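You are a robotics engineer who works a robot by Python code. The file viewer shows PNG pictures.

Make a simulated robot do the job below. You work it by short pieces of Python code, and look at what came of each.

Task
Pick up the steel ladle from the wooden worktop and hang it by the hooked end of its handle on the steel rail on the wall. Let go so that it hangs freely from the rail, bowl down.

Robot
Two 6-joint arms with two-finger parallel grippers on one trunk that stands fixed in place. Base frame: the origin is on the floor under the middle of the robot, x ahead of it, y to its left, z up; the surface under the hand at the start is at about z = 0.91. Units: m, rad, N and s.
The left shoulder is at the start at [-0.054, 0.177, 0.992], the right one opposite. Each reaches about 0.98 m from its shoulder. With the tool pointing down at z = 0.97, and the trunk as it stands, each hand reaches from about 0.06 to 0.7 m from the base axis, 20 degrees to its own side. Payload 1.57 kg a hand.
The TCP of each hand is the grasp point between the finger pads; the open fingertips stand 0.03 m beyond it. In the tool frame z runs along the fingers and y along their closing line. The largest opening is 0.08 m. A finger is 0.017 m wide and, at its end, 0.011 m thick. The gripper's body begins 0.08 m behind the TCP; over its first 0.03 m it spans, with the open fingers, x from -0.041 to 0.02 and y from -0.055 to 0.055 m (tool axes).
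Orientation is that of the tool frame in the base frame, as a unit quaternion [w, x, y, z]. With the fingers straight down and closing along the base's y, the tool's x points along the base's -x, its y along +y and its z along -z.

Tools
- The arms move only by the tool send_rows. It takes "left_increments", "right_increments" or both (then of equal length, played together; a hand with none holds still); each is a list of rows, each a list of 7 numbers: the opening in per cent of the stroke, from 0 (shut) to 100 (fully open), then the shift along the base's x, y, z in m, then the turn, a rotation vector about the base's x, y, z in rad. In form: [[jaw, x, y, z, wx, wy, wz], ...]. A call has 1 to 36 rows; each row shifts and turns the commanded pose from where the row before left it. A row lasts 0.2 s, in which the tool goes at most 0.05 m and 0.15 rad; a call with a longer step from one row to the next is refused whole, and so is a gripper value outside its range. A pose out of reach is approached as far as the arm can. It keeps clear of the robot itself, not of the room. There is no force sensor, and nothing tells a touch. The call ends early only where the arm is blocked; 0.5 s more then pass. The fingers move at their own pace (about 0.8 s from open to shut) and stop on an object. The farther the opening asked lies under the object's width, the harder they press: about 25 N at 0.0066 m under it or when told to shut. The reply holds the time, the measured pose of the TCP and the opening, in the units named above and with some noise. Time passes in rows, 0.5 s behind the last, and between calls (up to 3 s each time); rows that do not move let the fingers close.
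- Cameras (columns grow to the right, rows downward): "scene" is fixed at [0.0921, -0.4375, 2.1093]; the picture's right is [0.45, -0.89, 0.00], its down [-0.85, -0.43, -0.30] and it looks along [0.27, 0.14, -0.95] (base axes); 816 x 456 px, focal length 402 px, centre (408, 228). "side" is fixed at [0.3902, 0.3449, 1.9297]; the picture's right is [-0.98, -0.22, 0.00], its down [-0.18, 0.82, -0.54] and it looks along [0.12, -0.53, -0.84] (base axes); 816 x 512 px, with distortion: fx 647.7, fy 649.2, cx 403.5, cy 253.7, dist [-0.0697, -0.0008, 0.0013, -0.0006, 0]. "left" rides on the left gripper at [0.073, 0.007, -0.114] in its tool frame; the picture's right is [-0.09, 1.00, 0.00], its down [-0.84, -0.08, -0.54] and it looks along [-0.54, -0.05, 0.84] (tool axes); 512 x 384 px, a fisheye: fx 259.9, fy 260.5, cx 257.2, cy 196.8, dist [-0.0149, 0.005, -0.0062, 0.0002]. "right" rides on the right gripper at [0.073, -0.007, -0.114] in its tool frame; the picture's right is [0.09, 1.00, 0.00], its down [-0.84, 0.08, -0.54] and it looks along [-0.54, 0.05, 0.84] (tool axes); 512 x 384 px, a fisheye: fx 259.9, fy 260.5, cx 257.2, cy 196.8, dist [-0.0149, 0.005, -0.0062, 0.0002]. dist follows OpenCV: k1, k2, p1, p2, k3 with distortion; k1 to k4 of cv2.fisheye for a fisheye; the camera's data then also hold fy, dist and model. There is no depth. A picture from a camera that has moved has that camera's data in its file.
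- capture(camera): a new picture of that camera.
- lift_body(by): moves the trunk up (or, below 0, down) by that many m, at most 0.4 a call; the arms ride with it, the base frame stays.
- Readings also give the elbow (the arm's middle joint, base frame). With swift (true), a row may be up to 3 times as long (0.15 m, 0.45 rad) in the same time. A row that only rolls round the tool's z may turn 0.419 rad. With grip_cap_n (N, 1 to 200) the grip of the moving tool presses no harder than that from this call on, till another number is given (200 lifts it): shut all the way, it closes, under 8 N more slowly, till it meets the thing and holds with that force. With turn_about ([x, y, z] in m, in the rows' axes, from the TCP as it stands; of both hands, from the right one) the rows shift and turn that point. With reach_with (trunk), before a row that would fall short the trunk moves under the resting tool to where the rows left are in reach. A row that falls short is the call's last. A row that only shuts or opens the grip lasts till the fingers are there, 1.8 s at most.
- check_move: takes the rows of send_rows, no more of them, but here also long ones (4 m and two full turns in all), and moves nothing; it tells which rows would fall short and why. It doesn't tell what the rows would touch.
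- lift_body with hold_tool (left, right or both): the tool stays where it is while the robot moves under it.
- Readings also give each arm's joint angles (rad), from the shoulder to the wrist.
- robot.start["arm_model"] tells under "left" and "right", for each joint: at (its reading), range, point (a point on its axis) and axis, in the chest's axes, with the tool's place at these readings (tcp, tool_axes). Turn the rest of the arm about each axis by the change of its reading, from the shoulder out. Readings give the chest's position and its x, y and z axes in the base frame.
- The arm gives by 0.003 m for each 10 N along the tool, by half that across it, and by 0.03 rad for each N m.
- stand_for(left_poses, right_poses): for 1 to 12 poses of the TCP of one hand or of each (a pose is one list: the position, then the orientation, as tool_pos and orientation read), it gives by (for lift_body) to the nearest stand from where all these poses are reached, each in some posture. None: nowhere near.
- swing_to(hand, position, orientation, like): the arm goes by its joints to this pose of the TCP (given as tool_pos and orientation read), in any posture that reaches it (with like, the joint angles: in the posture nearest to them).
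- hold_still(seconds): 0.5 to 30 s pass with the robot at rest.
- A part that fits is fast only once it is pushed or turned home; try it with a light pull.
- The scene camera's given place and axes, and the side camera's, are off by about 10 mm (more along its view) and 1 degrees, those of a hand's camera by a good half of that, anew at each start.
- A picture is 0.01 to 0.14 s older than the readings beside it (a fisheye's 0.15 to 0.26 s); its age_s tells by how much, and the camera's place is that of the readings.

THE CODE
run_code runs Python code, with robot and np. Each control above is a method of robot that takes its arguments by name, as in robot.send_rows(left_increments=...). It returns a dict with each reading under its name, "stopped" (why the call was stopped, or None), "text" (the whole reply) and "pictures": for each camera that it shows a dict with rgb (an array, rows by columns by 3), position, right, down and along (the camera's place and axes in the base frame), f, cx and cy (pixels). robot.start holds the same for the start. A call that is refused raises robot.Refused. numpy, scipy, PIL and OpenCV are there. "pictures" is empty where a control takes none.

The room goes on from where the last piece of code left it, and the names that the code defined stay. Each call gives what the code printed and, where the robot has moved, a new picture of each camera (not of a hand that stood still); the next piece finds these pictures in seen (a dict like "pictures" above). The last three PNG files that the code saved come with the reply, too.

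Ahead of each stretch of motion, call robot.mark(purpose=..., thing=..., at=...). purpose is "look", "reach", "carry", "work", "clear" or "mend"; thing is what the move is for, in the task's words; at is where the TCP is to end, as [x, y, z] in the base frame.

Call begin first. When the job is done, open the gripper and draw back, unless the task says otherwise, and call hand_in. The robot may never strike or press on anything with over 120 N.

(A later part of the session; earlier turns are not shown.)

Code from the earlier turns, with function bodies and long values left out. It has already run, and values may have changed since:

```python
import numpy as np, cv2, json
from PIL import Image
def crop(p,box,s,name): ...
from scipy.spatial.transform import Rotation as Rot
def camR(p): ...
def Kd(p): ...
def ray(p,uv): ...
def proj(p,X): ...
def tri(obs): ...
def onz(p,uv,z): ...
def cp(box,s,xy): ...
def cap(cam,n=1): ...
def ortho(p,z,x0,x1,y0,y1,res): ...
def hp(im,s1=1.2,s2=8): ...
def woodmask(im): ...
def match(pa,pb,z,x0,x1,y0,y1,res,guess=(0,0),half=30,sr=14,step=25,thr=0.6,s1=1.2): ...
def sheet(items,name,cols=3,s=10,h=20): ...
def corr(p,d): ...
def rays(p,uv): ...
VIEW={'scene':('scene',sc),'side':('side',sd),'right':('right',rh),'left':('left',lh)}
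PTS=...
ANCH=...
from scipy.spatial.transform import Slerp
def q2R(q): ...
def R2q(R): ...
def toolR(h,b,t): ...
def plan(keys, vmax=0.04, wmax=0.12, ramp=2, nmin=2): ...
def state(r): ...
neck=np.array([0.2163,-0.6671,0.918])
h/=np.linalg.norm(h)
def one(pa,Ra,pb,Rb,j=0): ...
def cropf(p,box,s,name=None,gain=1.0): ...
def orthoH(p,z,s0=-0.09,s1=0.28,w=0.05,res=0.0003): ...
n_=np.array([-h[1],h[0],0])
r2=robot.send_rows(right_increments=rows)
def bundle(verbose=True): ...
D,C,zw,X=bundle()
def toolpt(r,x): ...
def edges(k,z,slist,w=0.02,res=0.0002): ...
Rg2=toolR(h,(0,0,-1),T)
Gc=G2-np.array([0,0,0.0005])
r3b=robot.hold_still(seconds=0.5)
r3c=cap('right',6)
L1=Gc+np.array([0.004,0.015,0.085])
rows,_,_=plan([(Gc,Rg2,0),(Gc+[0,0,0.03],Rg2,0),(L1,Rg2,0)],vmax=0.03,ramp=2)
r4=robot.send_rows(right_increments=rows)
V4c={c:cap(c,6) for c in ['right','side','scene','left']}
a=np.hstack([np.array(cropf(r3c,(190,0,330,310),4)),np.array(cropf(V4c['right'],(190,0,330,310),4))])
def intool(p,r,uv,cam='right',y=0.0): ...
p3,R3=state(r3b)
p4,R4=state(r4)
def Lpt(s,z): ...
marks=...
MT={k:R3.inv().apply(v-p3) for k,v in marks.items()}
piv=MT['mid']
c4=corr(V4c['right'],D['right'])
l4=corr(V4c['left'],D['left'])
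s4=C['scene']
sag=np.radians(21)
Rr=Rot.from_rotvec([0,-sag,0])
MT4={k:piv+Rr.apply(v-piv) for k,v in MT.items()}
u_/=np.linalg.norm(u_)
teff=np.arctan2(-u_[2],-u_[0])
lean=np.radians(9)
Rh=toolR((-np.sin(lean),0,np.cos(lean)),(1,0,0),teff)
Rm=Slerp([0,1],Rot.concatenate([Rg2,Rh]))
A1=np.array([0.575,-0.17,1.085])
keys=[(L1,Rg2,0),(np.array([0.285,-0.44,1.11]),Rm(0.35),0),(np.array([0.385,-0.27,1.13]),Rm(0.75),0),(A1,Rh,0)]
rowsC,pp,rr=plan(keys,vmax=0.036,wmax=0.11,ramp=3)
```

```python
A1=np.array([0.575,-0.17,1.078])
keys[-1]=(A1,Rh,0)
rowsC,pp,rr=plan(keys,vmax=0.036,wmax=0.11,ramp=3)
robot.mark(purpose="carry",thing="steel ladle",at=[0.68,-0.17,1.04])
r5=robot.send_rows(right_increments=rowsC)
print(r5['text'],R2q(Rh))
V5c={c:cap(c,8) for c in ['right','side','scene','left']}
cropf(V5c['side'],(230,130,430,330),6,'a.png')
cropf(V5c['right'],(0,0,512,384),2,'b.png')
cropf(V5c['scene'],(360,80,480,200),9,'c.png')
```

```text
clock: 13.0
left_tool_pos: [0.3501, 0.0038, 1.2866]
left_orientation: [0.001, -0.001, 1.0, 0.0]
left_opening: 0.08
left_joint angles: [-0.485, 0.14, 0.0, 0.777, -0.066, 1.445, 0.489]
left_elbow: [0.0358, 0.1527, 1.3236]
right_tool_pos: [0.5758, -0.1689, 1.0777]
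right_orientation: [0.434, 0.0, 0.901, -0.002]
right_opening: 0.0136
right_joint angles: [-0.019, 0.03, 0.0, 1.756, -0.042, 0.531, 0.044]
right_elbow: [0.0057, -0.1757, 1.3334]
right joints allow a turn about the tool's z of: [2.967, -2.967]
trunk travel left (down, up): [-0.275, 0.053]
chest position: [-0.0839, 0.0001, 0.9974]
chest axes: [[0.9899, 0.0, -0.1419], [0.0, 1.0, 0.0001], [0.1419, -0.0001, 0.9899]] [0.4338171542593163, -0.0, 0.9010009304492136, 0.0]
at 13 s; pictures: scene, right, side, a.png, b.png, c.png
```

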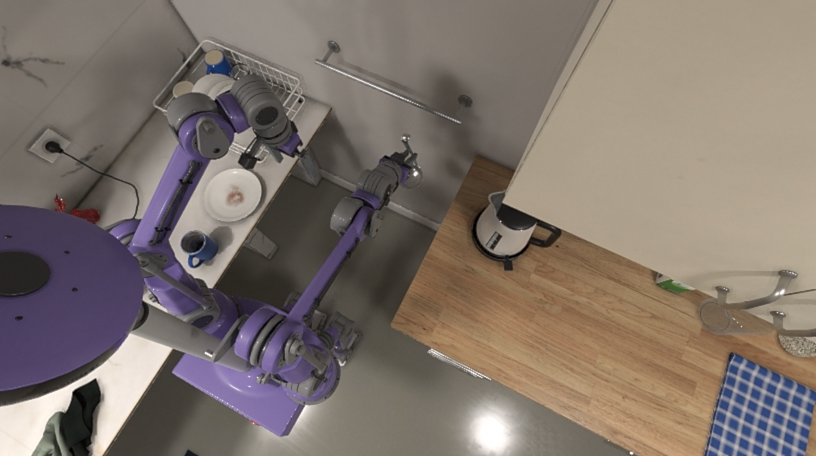

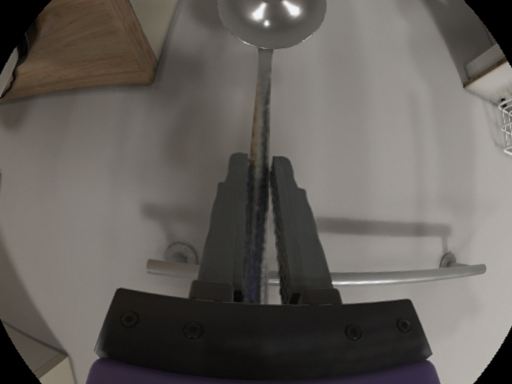

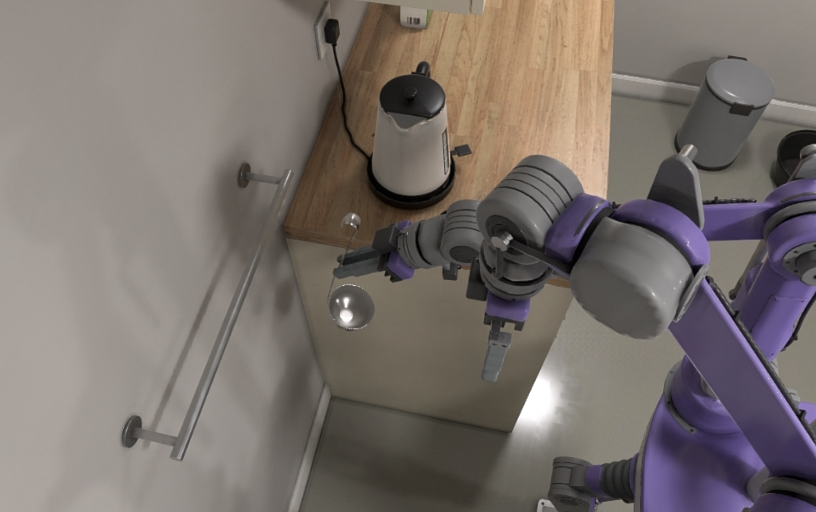

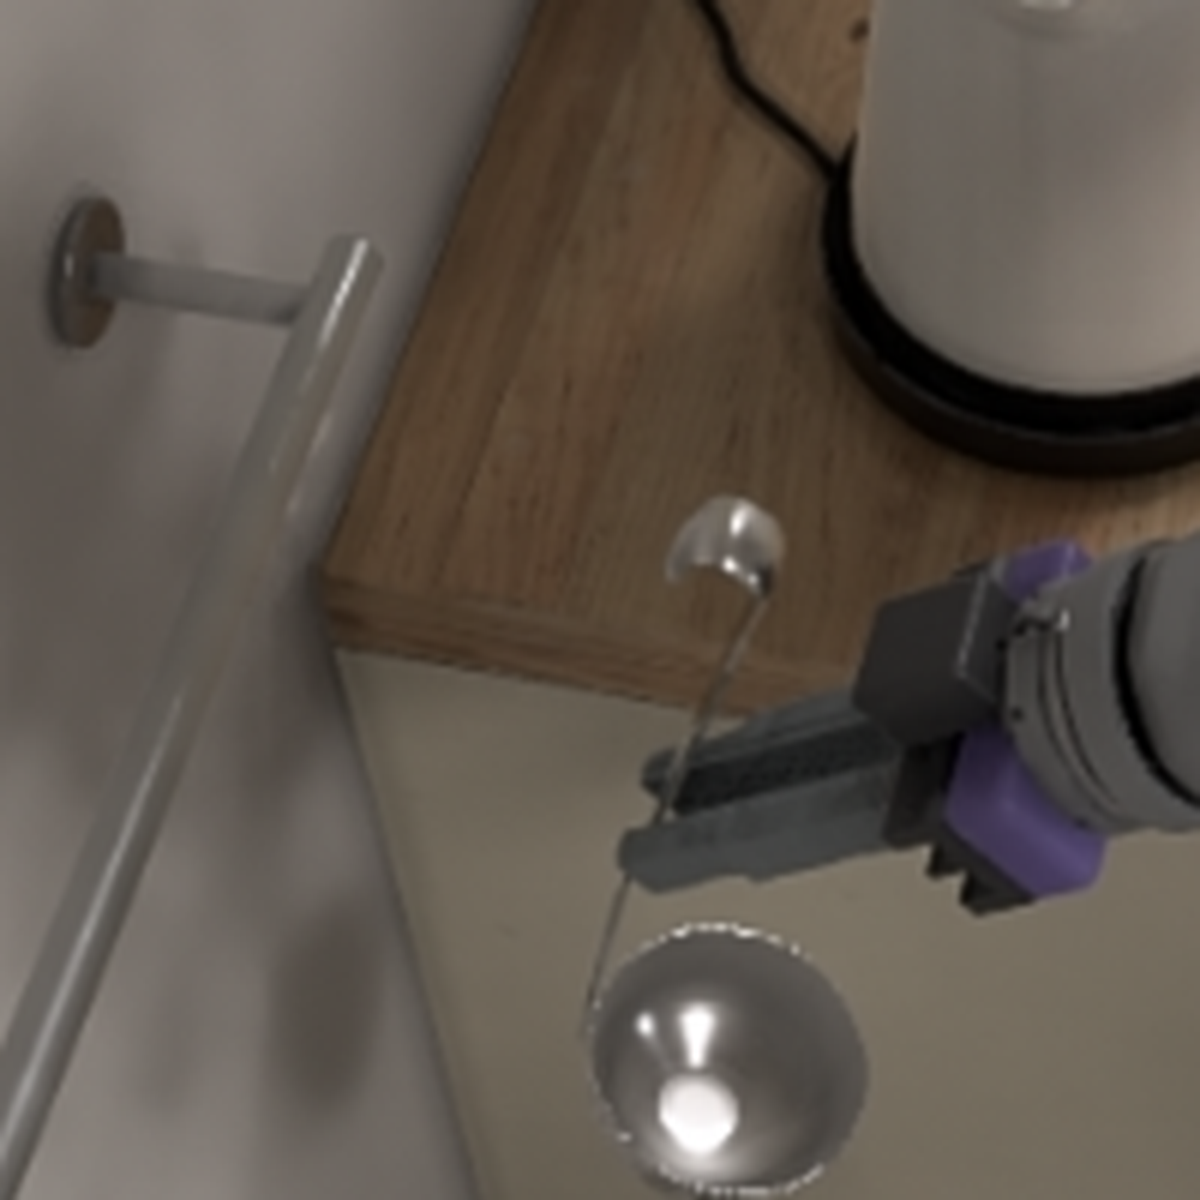

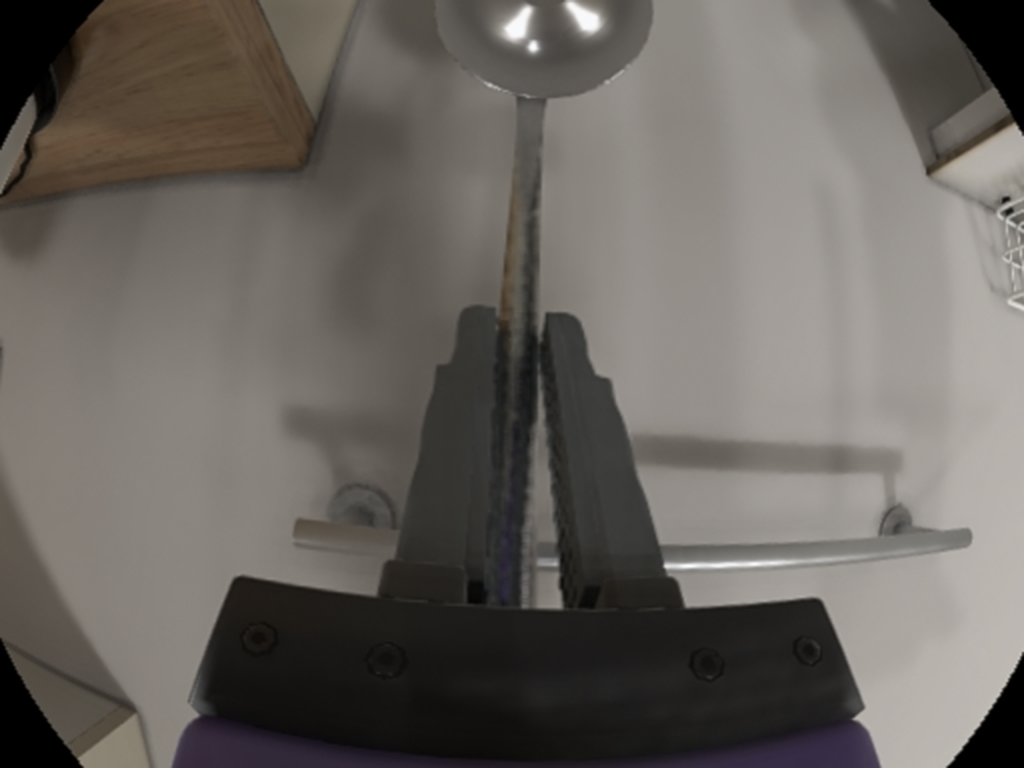

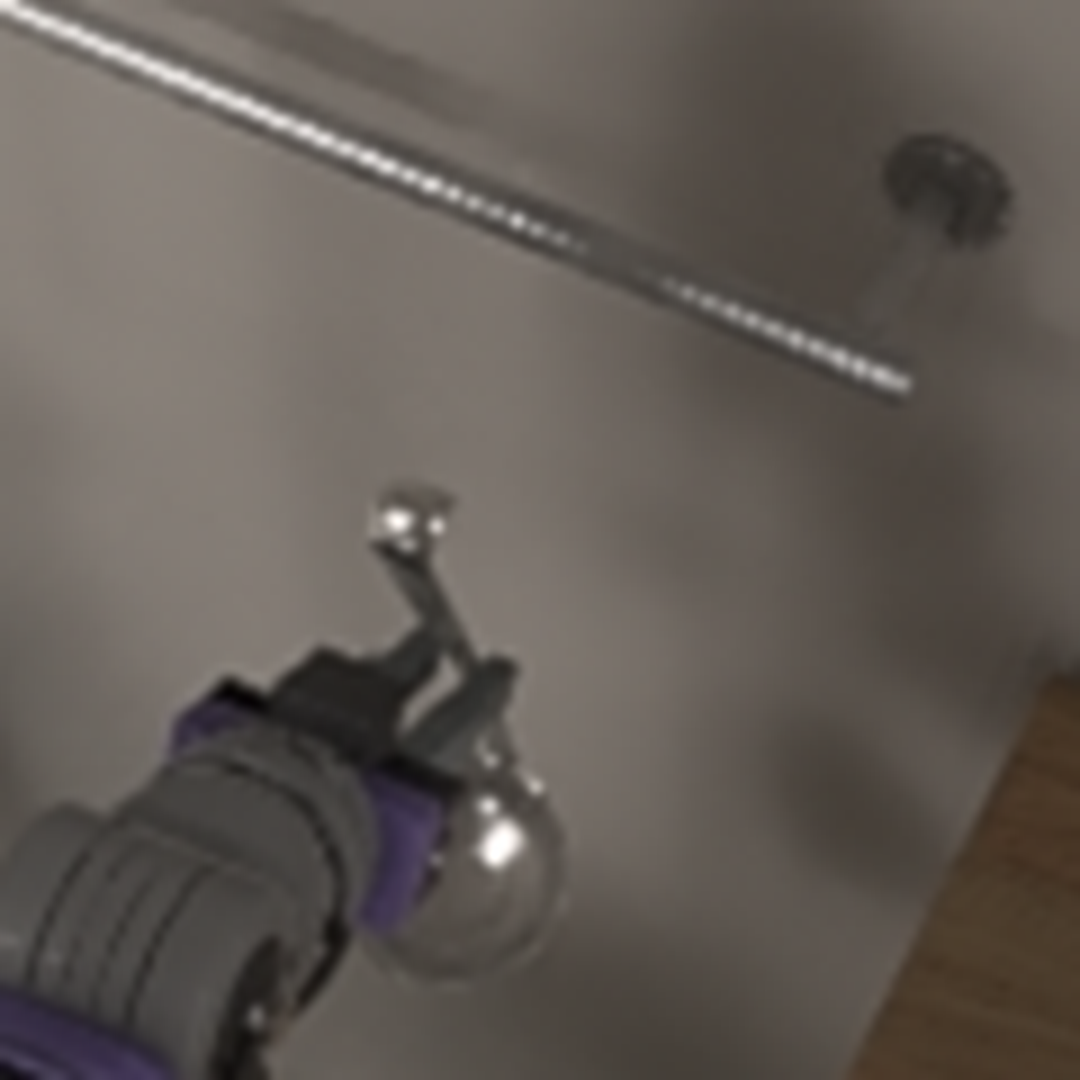

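```python
r5c,s5,c5=V5c['right'],V5c['side'],V5c['scene']
cropf(s5,(320,200,380,310),11,'a.png',gain=1.6)
sheet([(r5c,(147,266.5)),(r5c,(485,268.5)),(r5c,(448,261)),(r5c,(181,258)),(r5c,(150,83)),(r5c,(466,87)),(s5,(284,226)),(c5,(476,155)),(c5,(405,138))],'b.png')
sheet([(s5,(289,172)),(s5,(176.5,458)),(s5,(132,431)),(s5,(244.5,175)),(c5,(315,61)),(c5,(460.5,122)),(c5,(333.5,46.6)),(c5,(465,100.6)),(r5c,(265,48))],'c.png')
```

```text
at 13 s; pictures: a.png, b.png, c.png
```

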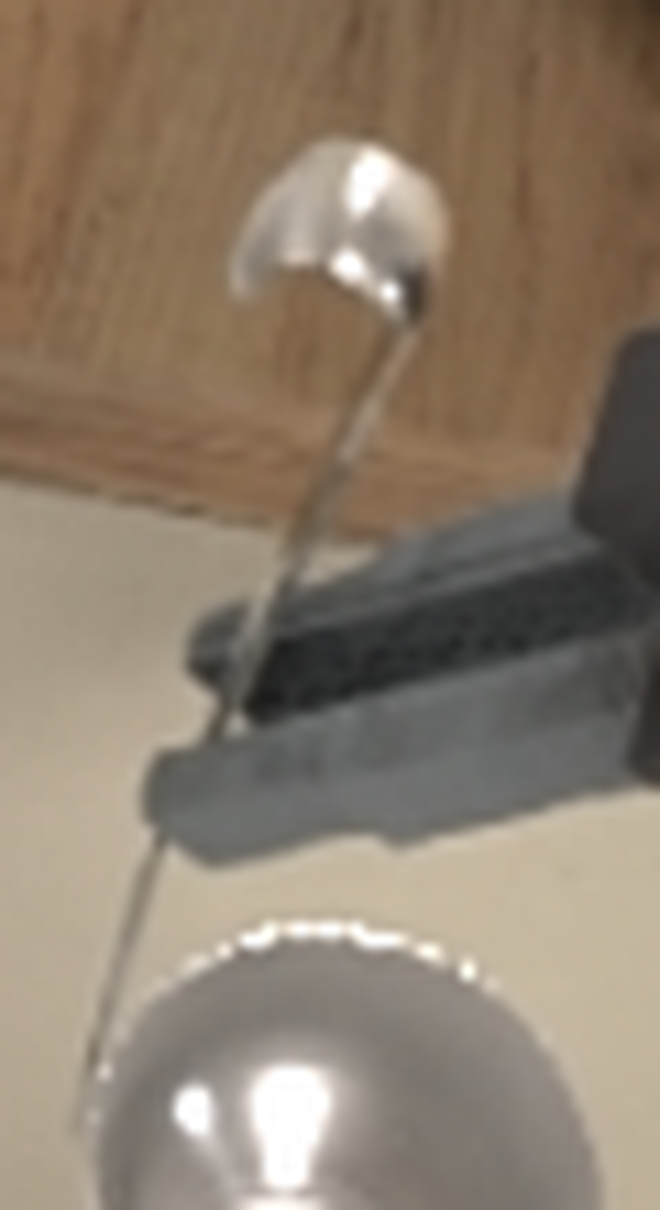

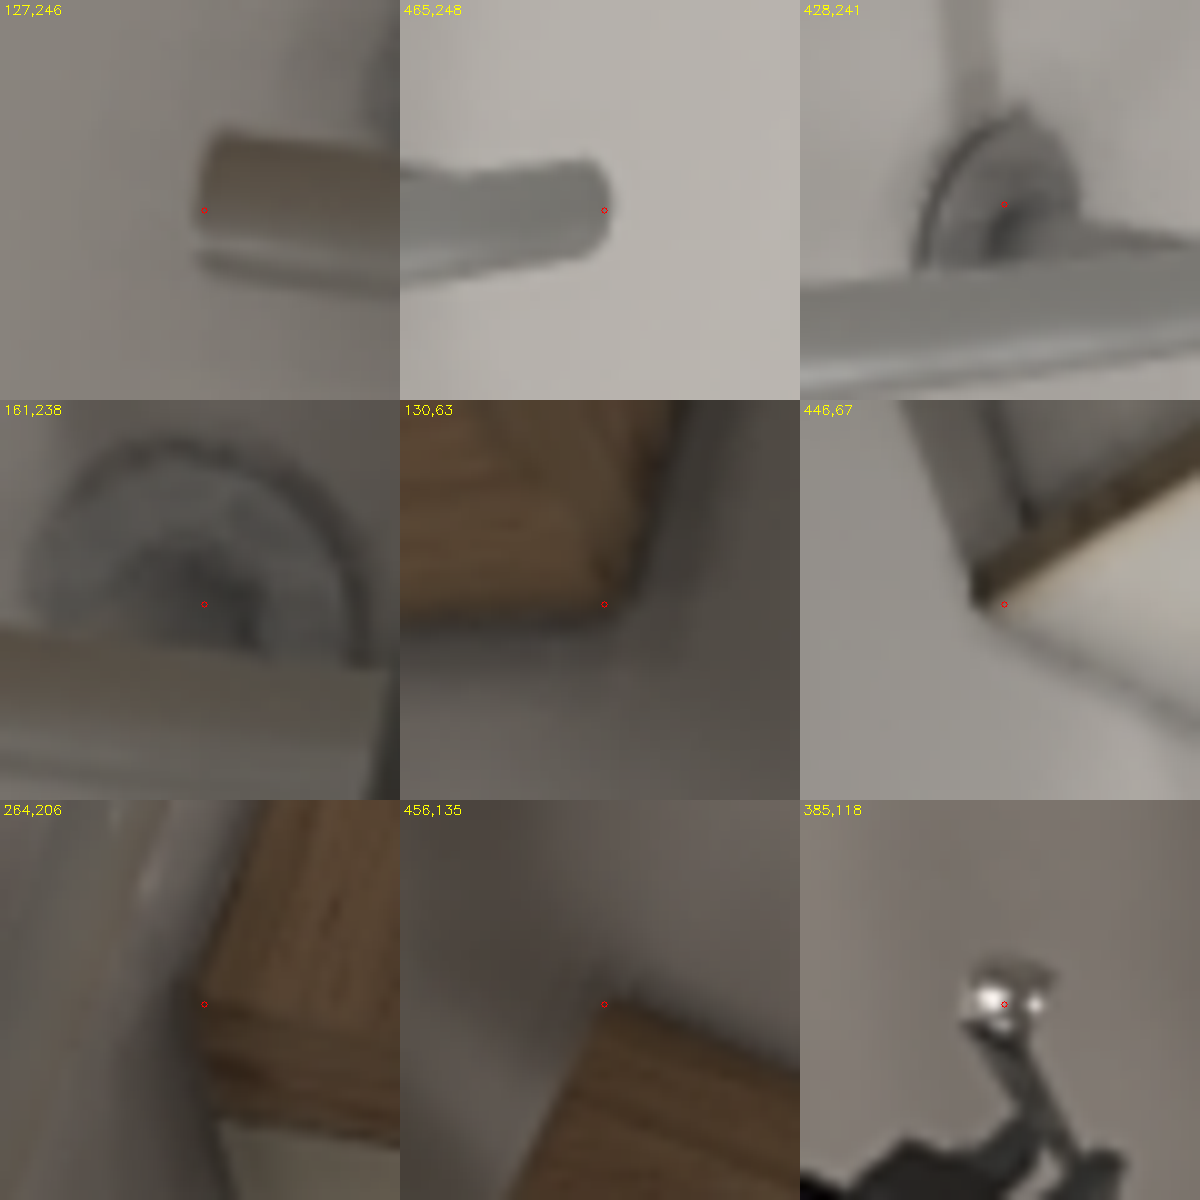

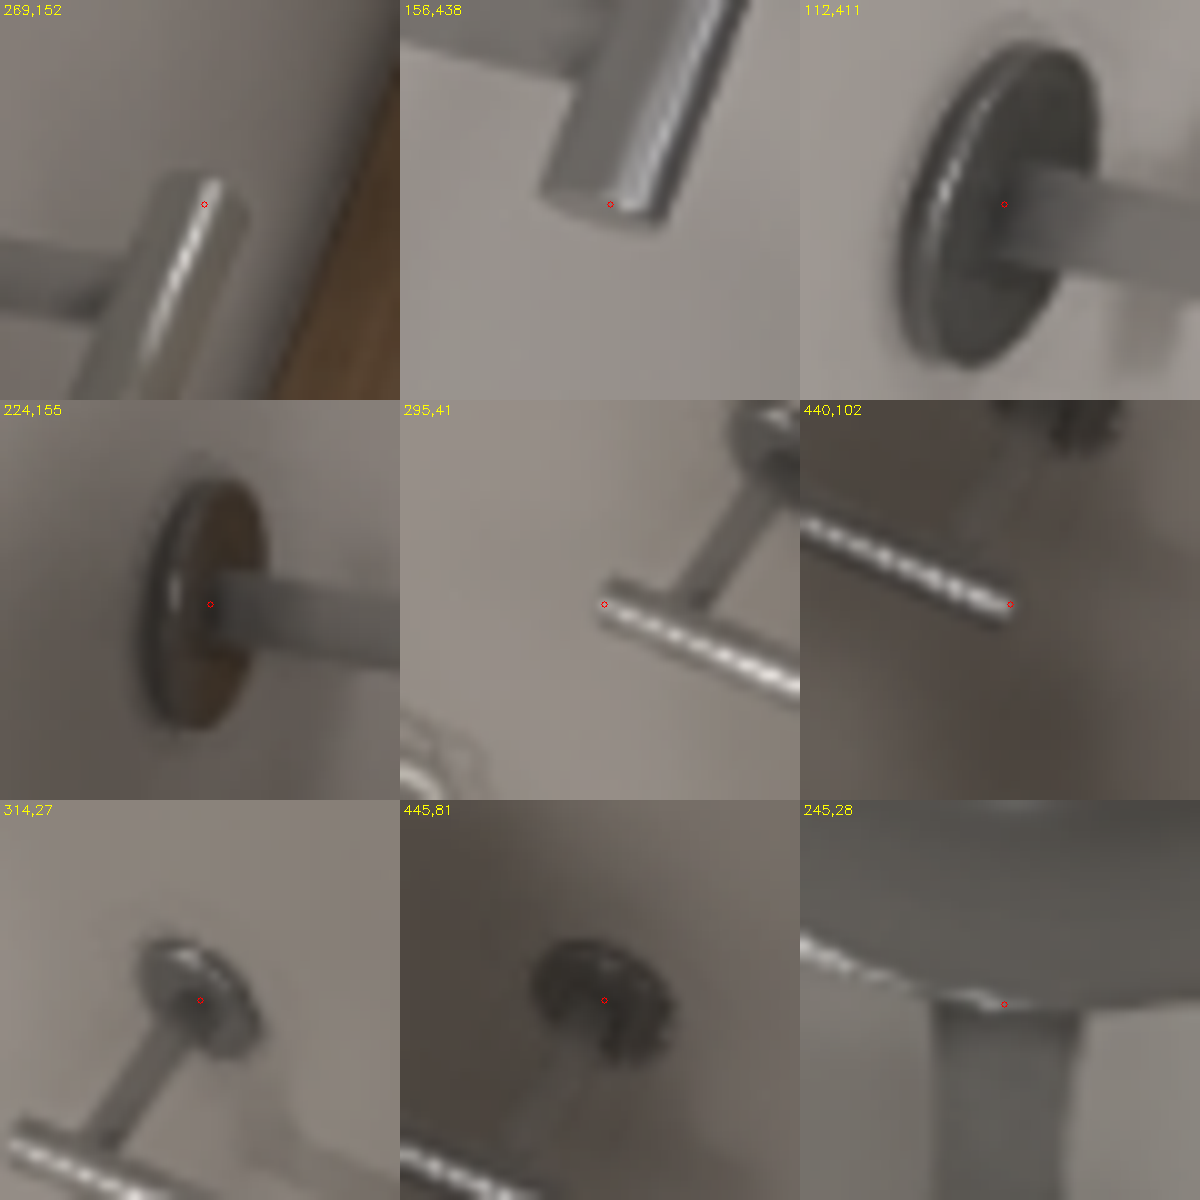

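```python
VIEW.pop('r3',None)
VIEW['r5']=('right',r5c)
PTS['railL']=[('scene',(315.1,60.7),.5),('side',(175.7,458.2),.5),('right',(459.3,309.9),.7),('r5',(483.7,268.2),.6)]
PTS['railR']=[('scene',(460.4,122.2),.5),('side',(289.0,171.2),.5),('r5',(147.5,265.5),.6)]
PTS['plateL']=[('scene',(333.5,46.4),.6),('side',(131.4,431.1),.6),('right',cp((380,270),7,(420,394)),.8),('r5',(447.4,262.8),1.2)]
PTS['plateR']=[('scene',(464.8,100.8),.6),('side',(243.9,175.0),.6),('r5',(180.2,258.8),1.2)]
PTS['tcorner']=PTS['tcorner'][:2]+[('r5',(464.8,88.3),.8)]
PTS['wcorner']=[('scene',(476,155.2),.8),('side',(283.5,226.3),.8),('r5',(151.5,84.5),1.0),('right',(251,261),1.5)]
B5=(320,200)
ANCH=ANCH[:6]+[('side',cp(B5,11,(212,866)),toolpt(r5,(0.0085,0.0175,0.028)),1.0),('side',cp(B5,11,(143,808)),toolpt(r5,(-0.0085,0.0175,0.028)),1.0),
 ('side',cp(B5,11,(255,722)),toolpt(r5,(0.0085,-0.0068,0.03)),0.7),('side',cp(B5,11,(190,665)),toolpt(r5,(-0.0085,-0.0068,0.03)),0.7),
 ('r2',(229.3,152.4),toolpt(r2,(0.0085,-0.019,0.03)),1.5),('r2',(291.7,157.6),toolpt(r2,(0.0085,0.019,0.03)),1.5)]
EXTRA={'zw':lambda C,X,zw:np.array([(zw-0.909)/0.0012,(X['wcorner'][2]-zw)/0.002])}
D,C,zw,X=bundle()
# rail diameter
for k,uvs in [('r5',[(148.3,258.3),(146.8,272.7)]),('side',[(169.5,456.5),(181.8,459.8)])]:
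    Pq=X['railR'] if k=='r5' else X['railL']; v=rays(C[k],uvs); print('dia',k,np.arccos(v[0]@v[1])*np.linalg.norm(Pq-C[k]['position']))
p5,R5=state(r5)
def ony(c,uv,y):
    o,v=ray(c,uv); return o+v*(y-o[1])/v[1]
for nm,xy,dy in [('tail tip near',(240,297),.009),('inner apex near',(305,265),.0105),('hook start near',(410,325),.0105),('outer top far',(345,138),-.0105),('outer right',(448,225),-.0105),('handle',(345,460),0),('handle',(250,650),0),('handle',(160,840),0),('handle',(90,1080),0)]:
    print(nm,ony(C['side'],cp(B5,11,xy),p5[1]+dy))
```

```text
scene [-0.006   0.0032  0.0142  0.013  -0.0129 -0.0001] [0.0037 0.0038 0.002  0.0032 0.0031 0.0014]
side [ 0.0035 -0.0031 -0.0023  0.0051  0.0073  0.0056] [0.0027 0.0024 0.0033 0.0021 0.0024 0.0024]
right [-0.0027  0.0013  0.0008 -0.0055  0.0138 -0.0002] [0.0006 0.0006 0.0009 0.0014 0.0014 0.0015]
left [ 0.0013 -0.0005  0.0049  0.0021 -0.0015 -0.0011] [0.0017 0.0023 0.0026 0.0044 0.0028 0.0023]
zw 0.9080275040656876 0.0010742672838794161
railL [0.6992 0.1895 1.1493] [0.0013 0.0014 0.0011]
railR [ 0.6996 -0.2713  1.1488] [0.0011 0.001  0.0009]
plateL [0.7677 0.1697 1.1479] [0.0016 0.0014 0.0016]
plateR [ 0.7679 -0.2509  1.1479] [0.0014 0.0013 0.0014]
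stain [0.3003 0.3595 0.8076] [0.0021 0.0059 0.0067]
tcorner [0.769  0.2598 0.7985] [0.0048 0.0061 0.0052]
wcorner [ 0.7642 -0.3248  0.9092] [0.002  0.0016 0.0022]
prior rms 0.69 [-0.9  0.5  1.2  1.1 -1.1 -0.   0.5 -0.4 -0.2  0.4  0.6  0.5 -0.6  0.3
  0.1 -0.8  1.9 -0.   0.3 -0.1  0.7  0.3 -0.2 -0.1]
view rms 0.45 [-0.5  0.2  0.9 -0.6  0.3 -0.4  0.  -0.   0.   0.  -0.  -0.  -0.5 -0.5
 -0.6  0.6 -0.6 -0.5  0.6  0.4 -0.2 -0.3  0.   1.3  0.4 -0.1 -0.   0.2
  0.3  0. ]
pm0 right scene rms 0.22 
pm1 right side rms 0.22 
pm2 right left rms 0.39 
pm3 right r1 rms 0.18 
pm4 r1 r2 rms 0.24 
pm5 right r2 rms 0.32 
railL rms 0.41 [ 0.5  0.3  0.2  0.5 -0.7  0.2 -0.2 -0.2]
railR rms 0.52 [1.2 0.1 0.2 0.1 0.3 0.2]
plateL rms 0.41 [-0.3  0.1 -0.2 -0.2 -0.4 -0.1  0.8  0.6]
plateR rms 0.50 [-0.6 -0.5  0.3 -0.7  0.4 -0.4]
stain rms 0.55 [-0.  -0.8 -0.2  0.2  0.2 -1.1]
tcorner rms 0.18 [-0.2  0.1 -0.2  0.3  0.1 -0.1]
wcorner rms 0.80 [-0.4 -1.1 -0.1 -0.8  0.2 -1.6 -0.3 -0.6]
anch rms 0.71 [-0.1 -1.6  0.2  0.5 -0.8  0.1 -0.8  0.1 -0.2 -1.  -1.4 -0.2  0.8  0.1
 -0.1 -0.2 -0.   0.9 -1.7  0.3 -0.  -0.2 -0.4 -0.1]
geo rms 0.56 [ 0.5 -0.7 -0.5]
zw rms 0.70 [-0.8  0.6]
dia r5 0.015232277060603856
dia side 0.015125006686857862
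tail tip near [ 0.5813 -0.1599  1.1862]
inner apex near [ 0.5714 -0.1584  1.1981]
hook start near [ 0.5582 -0.1584  1.1888]
outer top far [ 0.5716 -0.1794  1.1974]
outer right [ 0.5588 -0.1794  1.1821]
handle [ 0.5728 -0.1689  1.1385]
handle [ 0.5902 -0.1689  1.0854]
handle [ 0.6086 -0.1689  1.0272]
handle [ 0.6273 -0.1689  0.9475]
at 13 s; pictures: none, as the robot has not moved
```

```python
def hookmodel(c,lean,Rc=0.0122,tail=0.004,w=0.0105):
    u=np.array([-np.sin(lean),0,np.cos(lean)]); b=np.array([np.cos(lean),0,np.sin(lean)]); y=np.array([0,1.,0]); c=np.array(c)
    pts=[(c-Rc*b-u*s,w-0.0055*s/0.17 if s<0.17 else 0.005) for s in np.linspace(0.215,0,12)]
    pts+=[(c+Rc*(-np.cos(a)*b+np.sin(a)*u),w) for a in np.linspace(0,np.pi,16)]
    pts+=[(c+Rc*b-u*tail,w*0.9)]
    return [np.array([p+sg*ww*y for p,ww in pts]) for sg in (1,-1)]
def overlay(p,cam,box,s,curves,gain=1.5):
    a=np.array(cropf(p,box,s,gain=gain)).copy()
    for Wp,col in curves:
        uv=(proj(cam,Wp)-np.array(box[:2])+.5)*s-.5
        cv2.polylines(a,[np.round(uv*8).astype(np.int32)],False,col,1,cv2.LINE_AA,3)
    return a
hc=np.array([0.5706,p5[1]-0.0005,1.1865]); ln=np.radians(17.5)
E1,E2=hookmodel(hc,ln)
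a=overlay(s5,C['side'],(325,205,370,305),12,[(E1,(255,0,0)),(E2,(0,255,0))])
b=overlay(c5,C['scene'],(392,125,422,175),24,[(E1,(255,0,0)),(E2,(0,255,0))])
Image.fromarray(np.hstack([a,b])).save('a.png')
for nm,xy,dy in [('box far top',(885,605),-.03),('box near top',(857,690),.03),('box near low',(905,745),.03)]:
    W=ony(C['side'],cp((230,130),6,xy),p5[1]+dy); print(nm,W,R5.inv().apply(W-p5))
print('hook centre in tool',R5.inv().apply(hc-p5))
for uv in [(265.3,48.6),(263,100),(260,155)]:
    o,v=ray(C['r5'],uv); n=np.array([np.cos(ln),0,np.sin(ln)]); t=((hc-0.0122*n-o)@n)/(v@n); print('handle from hand cam',o+t*v)
```

```text
box far top [ 0.5401 -0.1989  1.1346] [-0.0222 -0.0303 -0.0633]
box near top [ 0.531  -0.1389  1.1867] [-0.0573  0.0295 -0.1031]
box near low [ 0.5201 -0.1389  1.1669] [-0.0351  0.0296 -0.0992]
hook centre in tool [-0.0818 -0.0009 -0.0719]
handle from hand cam [ 0.6355 -0.17    0.9401]
handle from hand cam [ 0.6149 -0.1696  1.0055]
handle from hand cam [ 0.6003 -0.1697  1.0518]
at 13 s; pictures: a.png
```

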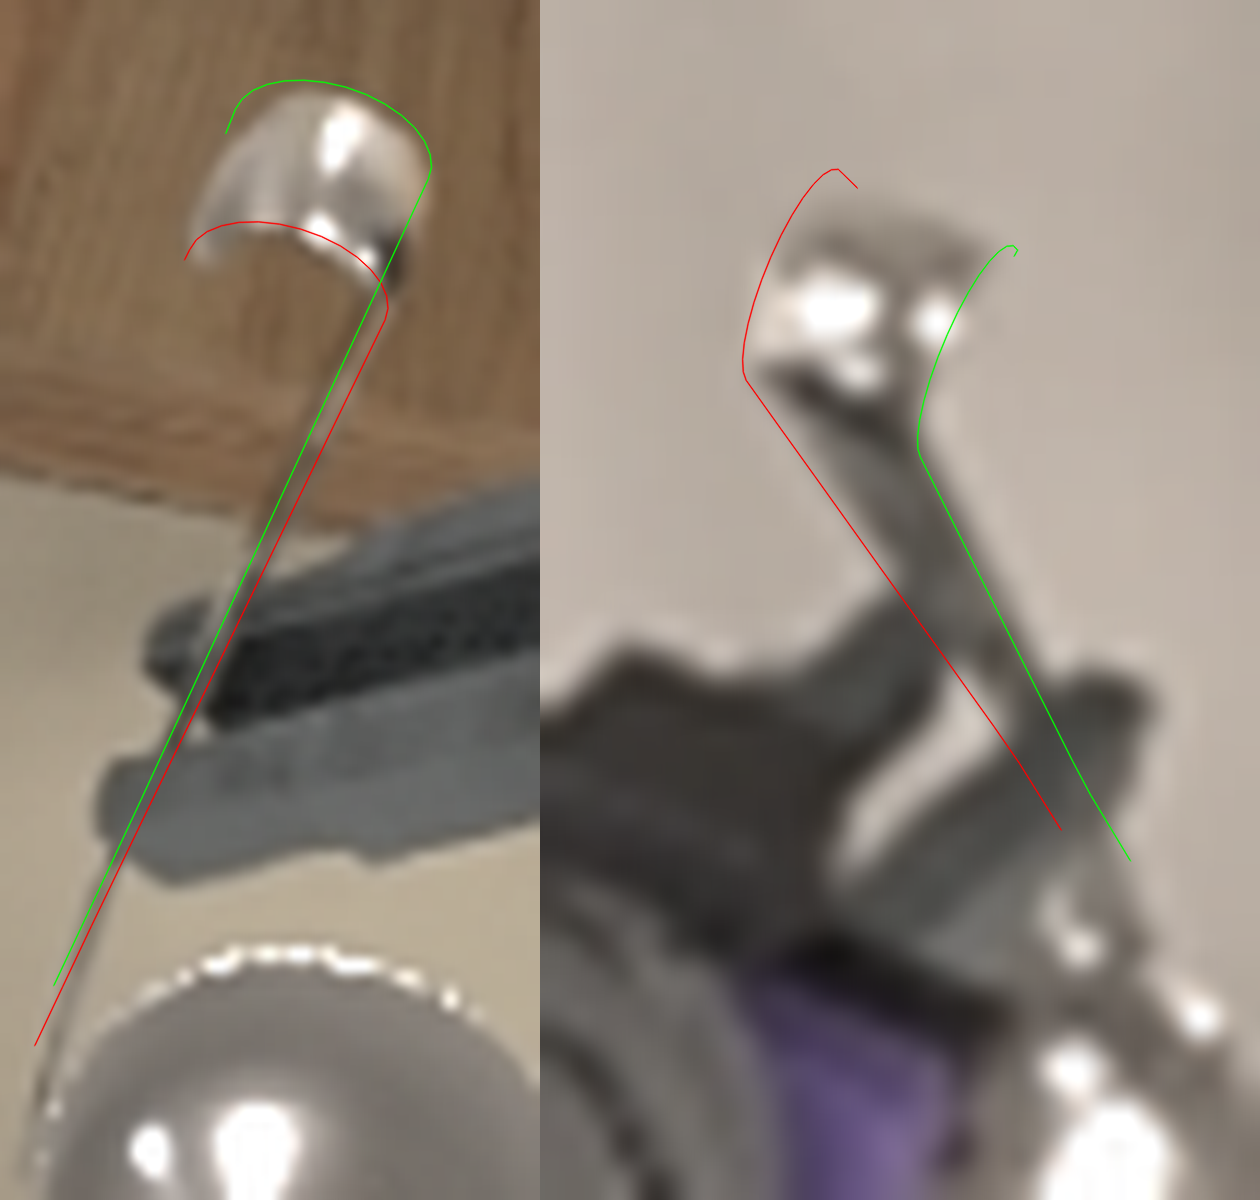

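```python
hc=np.array([0.5700,-0.1695,1.1855])
hT=Rh.inv().apply(hc-A1)   # hook centre from the commanded pose
Rf=Rot.from_rotvec([0,np.radians(7.5),0])*Rh; lf=np.radians(10)
rail=np.array([0.6995,-0.1695,1.149]); uf=np.array([-np.sin(lf),0,np.cos(lf)])
A2=rail+0.025*uf-Rf.apply(hT)
Rmid=Rot.from_rotvec([0,np.radians(5.5),0])*Rh
Amid=np.array([0.66,-0.1695,1.183])-Rmid.apply(hT)
seat=rail-np.array([0,0,0.003])-Rf.apply(hT)
print(A2,seat)
rows,pp,rr=plan([(A1,Rh,0),(Amid,Rmid,0),(A2,Rf,0)],vmax=0.028,ramp=3)
for p,R in zip(pp,rr): print((p+R.apply(hT)).round(4))
robot.mark(purpose="carry",thing="steel ladle",at=[float(v) for v in seat])
r6=robot.send_rows(right_increments=rows)
print(r6['text'],R2q(Rf))
V6c={c:cap(c,8) for c in ['right','side','scene']}
def show(V,r,name,lean=lf):
    p,R=state(r); hcn=p+R.apply(R5.inv().apply(hc-p5)); print('hook centre by the arm',hcn)
    E1,E2=hookmodel(hcn,lean,Rc=0.0117,tail=0.004,w=0.01)
    th=np.linspace(0,2*np.pi,30); ring=rail+0.0075*np.c_[np.cos(th),0*th,np.sin(th)]+[0,0.01,0]
    bs=(240,185,310,285); bc=(405,85,450,160)
    a=overlay(V['side'],C['side'],bs,10,[(E1,(255,0,0)),(ring,(0,200,255))],gain=1.7)
    a0=np.array(cropf(V['side'],bs,10,gain=1.7))
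    Image.fromarray(np.hstack([a0,a])).save(name)
    b=overlay(V['scene'],C['scene'],bc,14,[(E1,(255,0,0)),(E2,(0,255,0)),(ring,(0,200,255))],gain=1.7)
    Image.fromarray(np.hstack([np.array(cropf(V['scene'],bc,14,gain=1.7)),b])).save('s_'+name)
show(V6c,r6,'a.png')
```

```text
[ 0.6861 -0.17    1.0664] [ 0.6904 -0.17    1.0388]
[ 0.57   -0.1695  1.1855]
[ 0.5763 -0.1695  1.1855]
[ 0.589  -0.1695  1.1855]
[ 0.6081 -0.1695  1.1852]
[ 0.6335 -0.1695  1.1844]
[ 0.6589 -0.1695  1.1831]
[ 0.6774 -0.1695  1.1796]
[ 0.6893 -0.1695  1.1757]
[ 0.6952 -0.1695  1.1736]
clock: 15.1
left_tool_pos: [0.3501, 0.0038, 1.2866]
left_orientation: [0.001, -0.001, 1.0, 0.0]
left_opening: 0.08
left_joint angles: [-0.485, 0.14, 0.0, 0.777, -0.066, 1.445, 0.489]
left_elbow: [0.0358, 0.1527, 1.3236]
right_tool_pos: [0.6871, -0.1676, 1.0657]
right_orientation: [0.378, -0.001, 0.926, -0.001]
right_opening: 0.0136
right_joint angles: [-0.016, 0.396, 0.0, 1.587, -0.026, 0.654, 0.028]
right_elbow: [0.1223, -0.1751, 1.2875]
right joints allow a turn about the tool's z of: [2.967, -2.967]
trunk travel left (down, up): [-0.275, 0.053]
chest position: [-0.0839, 0.0002, 0.9974]
chest axes: [[0.9899, 0.0, -0.1419], [0.0, 1.0, 0.0], [0.1419, 0.0, 0.9899]] [0.37396003814098744, 0.0, 0.9274448176973071, 0.0]
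hook centre by the arm [ 0.6945 -0.1683  1.1734]
at 15 s; pictures: scene, right, side, a.png, s_a.png
```

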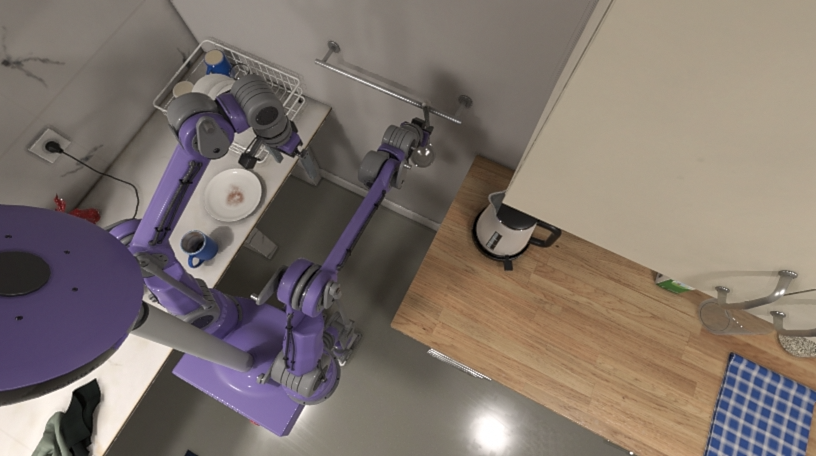

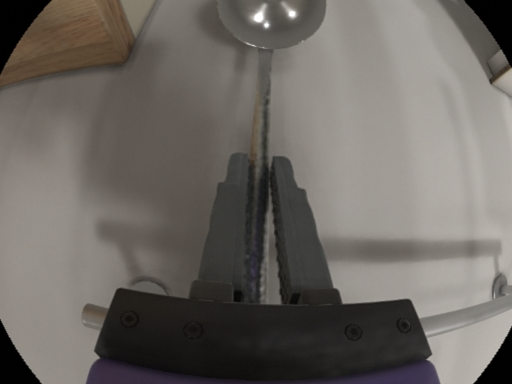

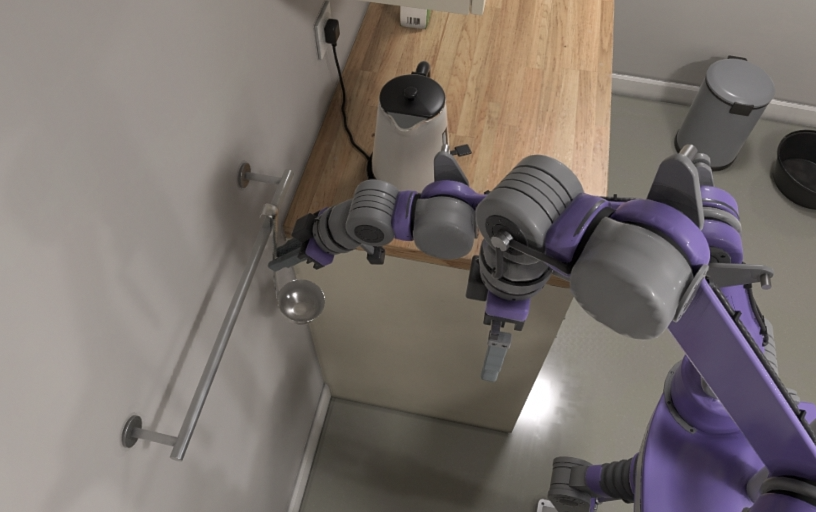

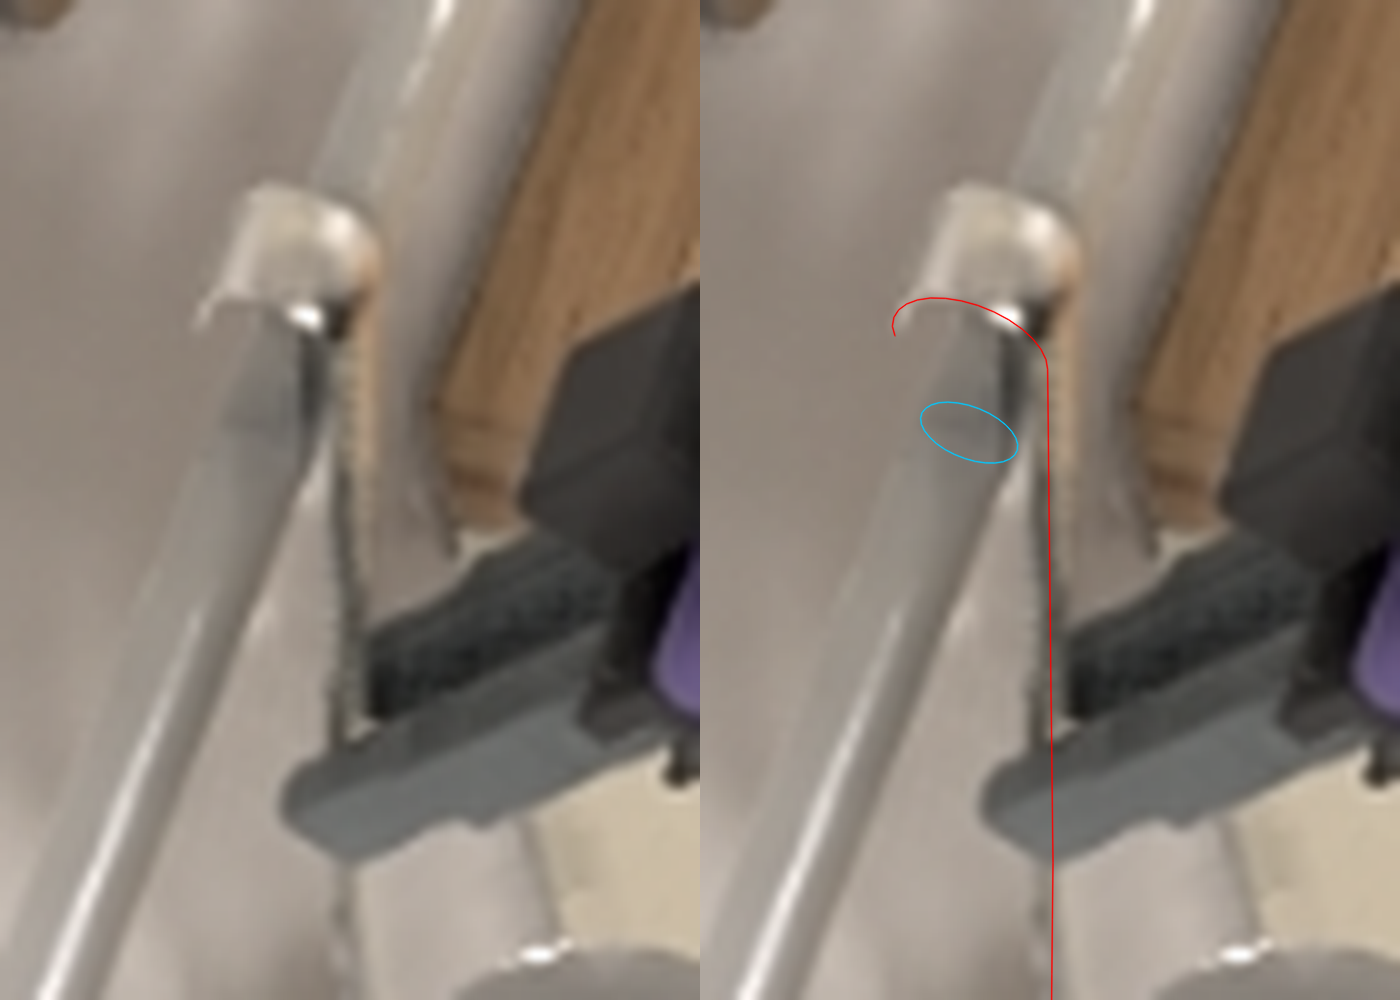

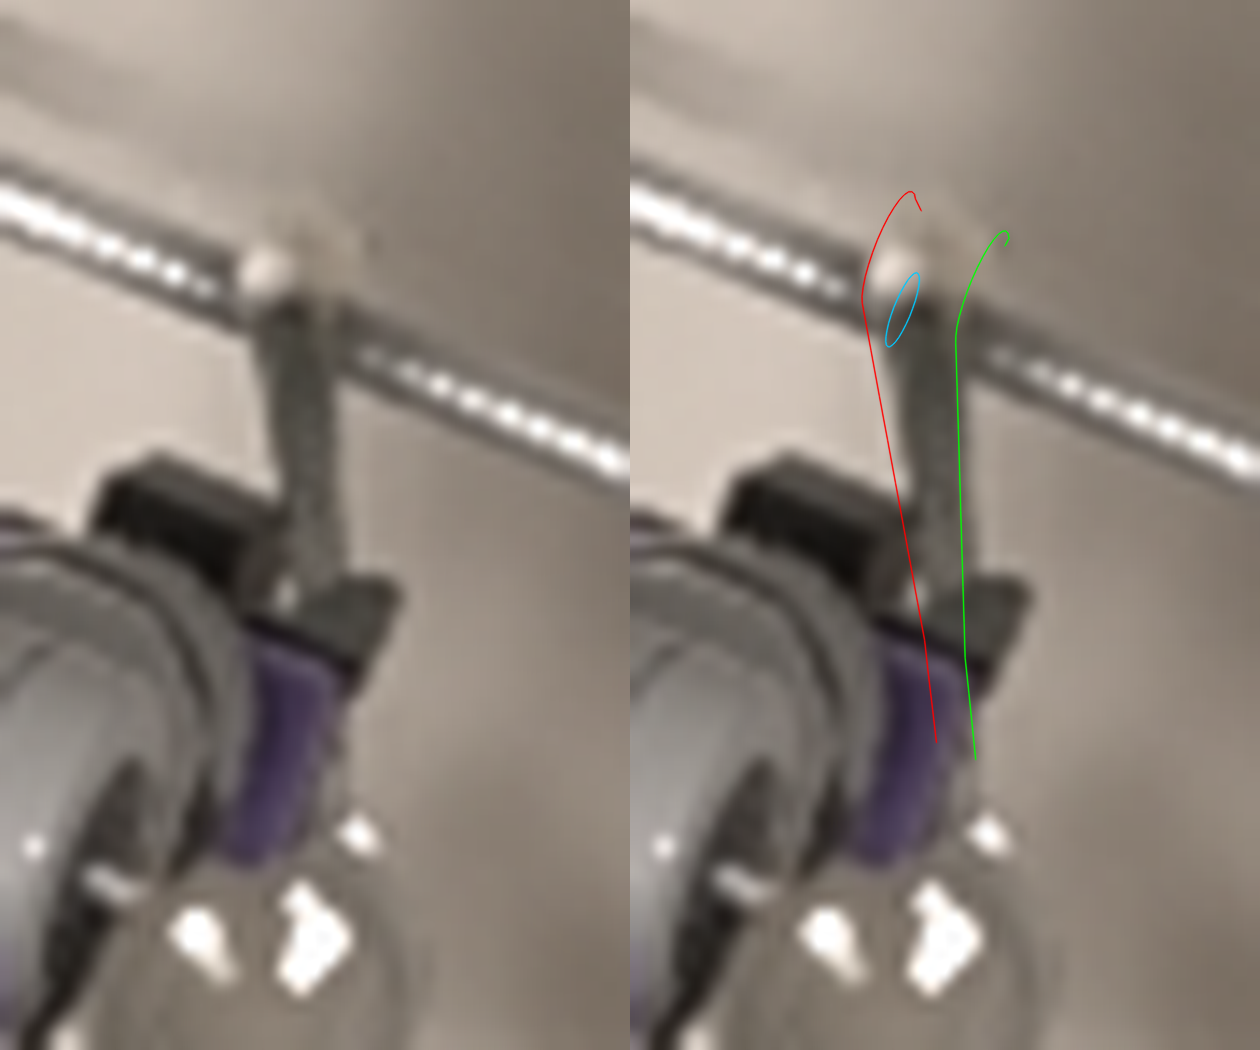

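```python
A3=A2+np.array([0.0047,0,-0.0275])
rows,_,_=plan([(A2,Rf,0),(A3,Rf,0)],vmax=0.012,ramp=1)
print(len(rows))
r7=robot.send_rows(right_increments=rows)
print(r7['text'],A3)
V7c={c:cap(c,8) for c in ['right','side','scene']}
show(V7c,r7,'a.png')
Image.fromarray(np.hstack([np.array(cropf(V['right'],(200,0,340,310),3)) for V in (V5c,V6c,V7c)])).save('b.png')
```

```text
4
clock: 16.3
left_tool_pos: [0.3503, 0.0038, 1.2865]
left_orientation: [0.001, -0.001, 1.0, 0.0]
left_opening: 0.08
left_joint angles: [-0.485, 0.14, 0.0, 0.777, -0.066, 1.445, 0.489]
left_elbow: [0.0358, 0.1527, 1.3236]
right_tool_pos: [0.6917, -0.1681, 1.0386]
right_orientation: [0.373, 0.0, 0.928, -0.001]
right_opening: 0.0136
right_joint angles: [-0.014, 0.426, 0.0, 1.653, -0.017, 0.663, 0.023]
right_elbow: [0.1309, -0.1745, 1.2836]
right joints allow a turn about the tool's z of: [2.967, -2.967]
trunk travel left (down, up): [-0.275, 0.053]
chest position: [-0.0837, 0.0002, 0.9974]
chest axes: [[0.9899, 0.0, -0.142], [0.0, 1.0, 0.0], [0.142, 0.0, 0.9899]] [ 0.6908 -0.17    1.0389]
hook centre by the arm [ 0.7003 -0.1689  1.1462]
at 16 s; pictures: scene, right, side, a.png, s_a.png, b.png
```

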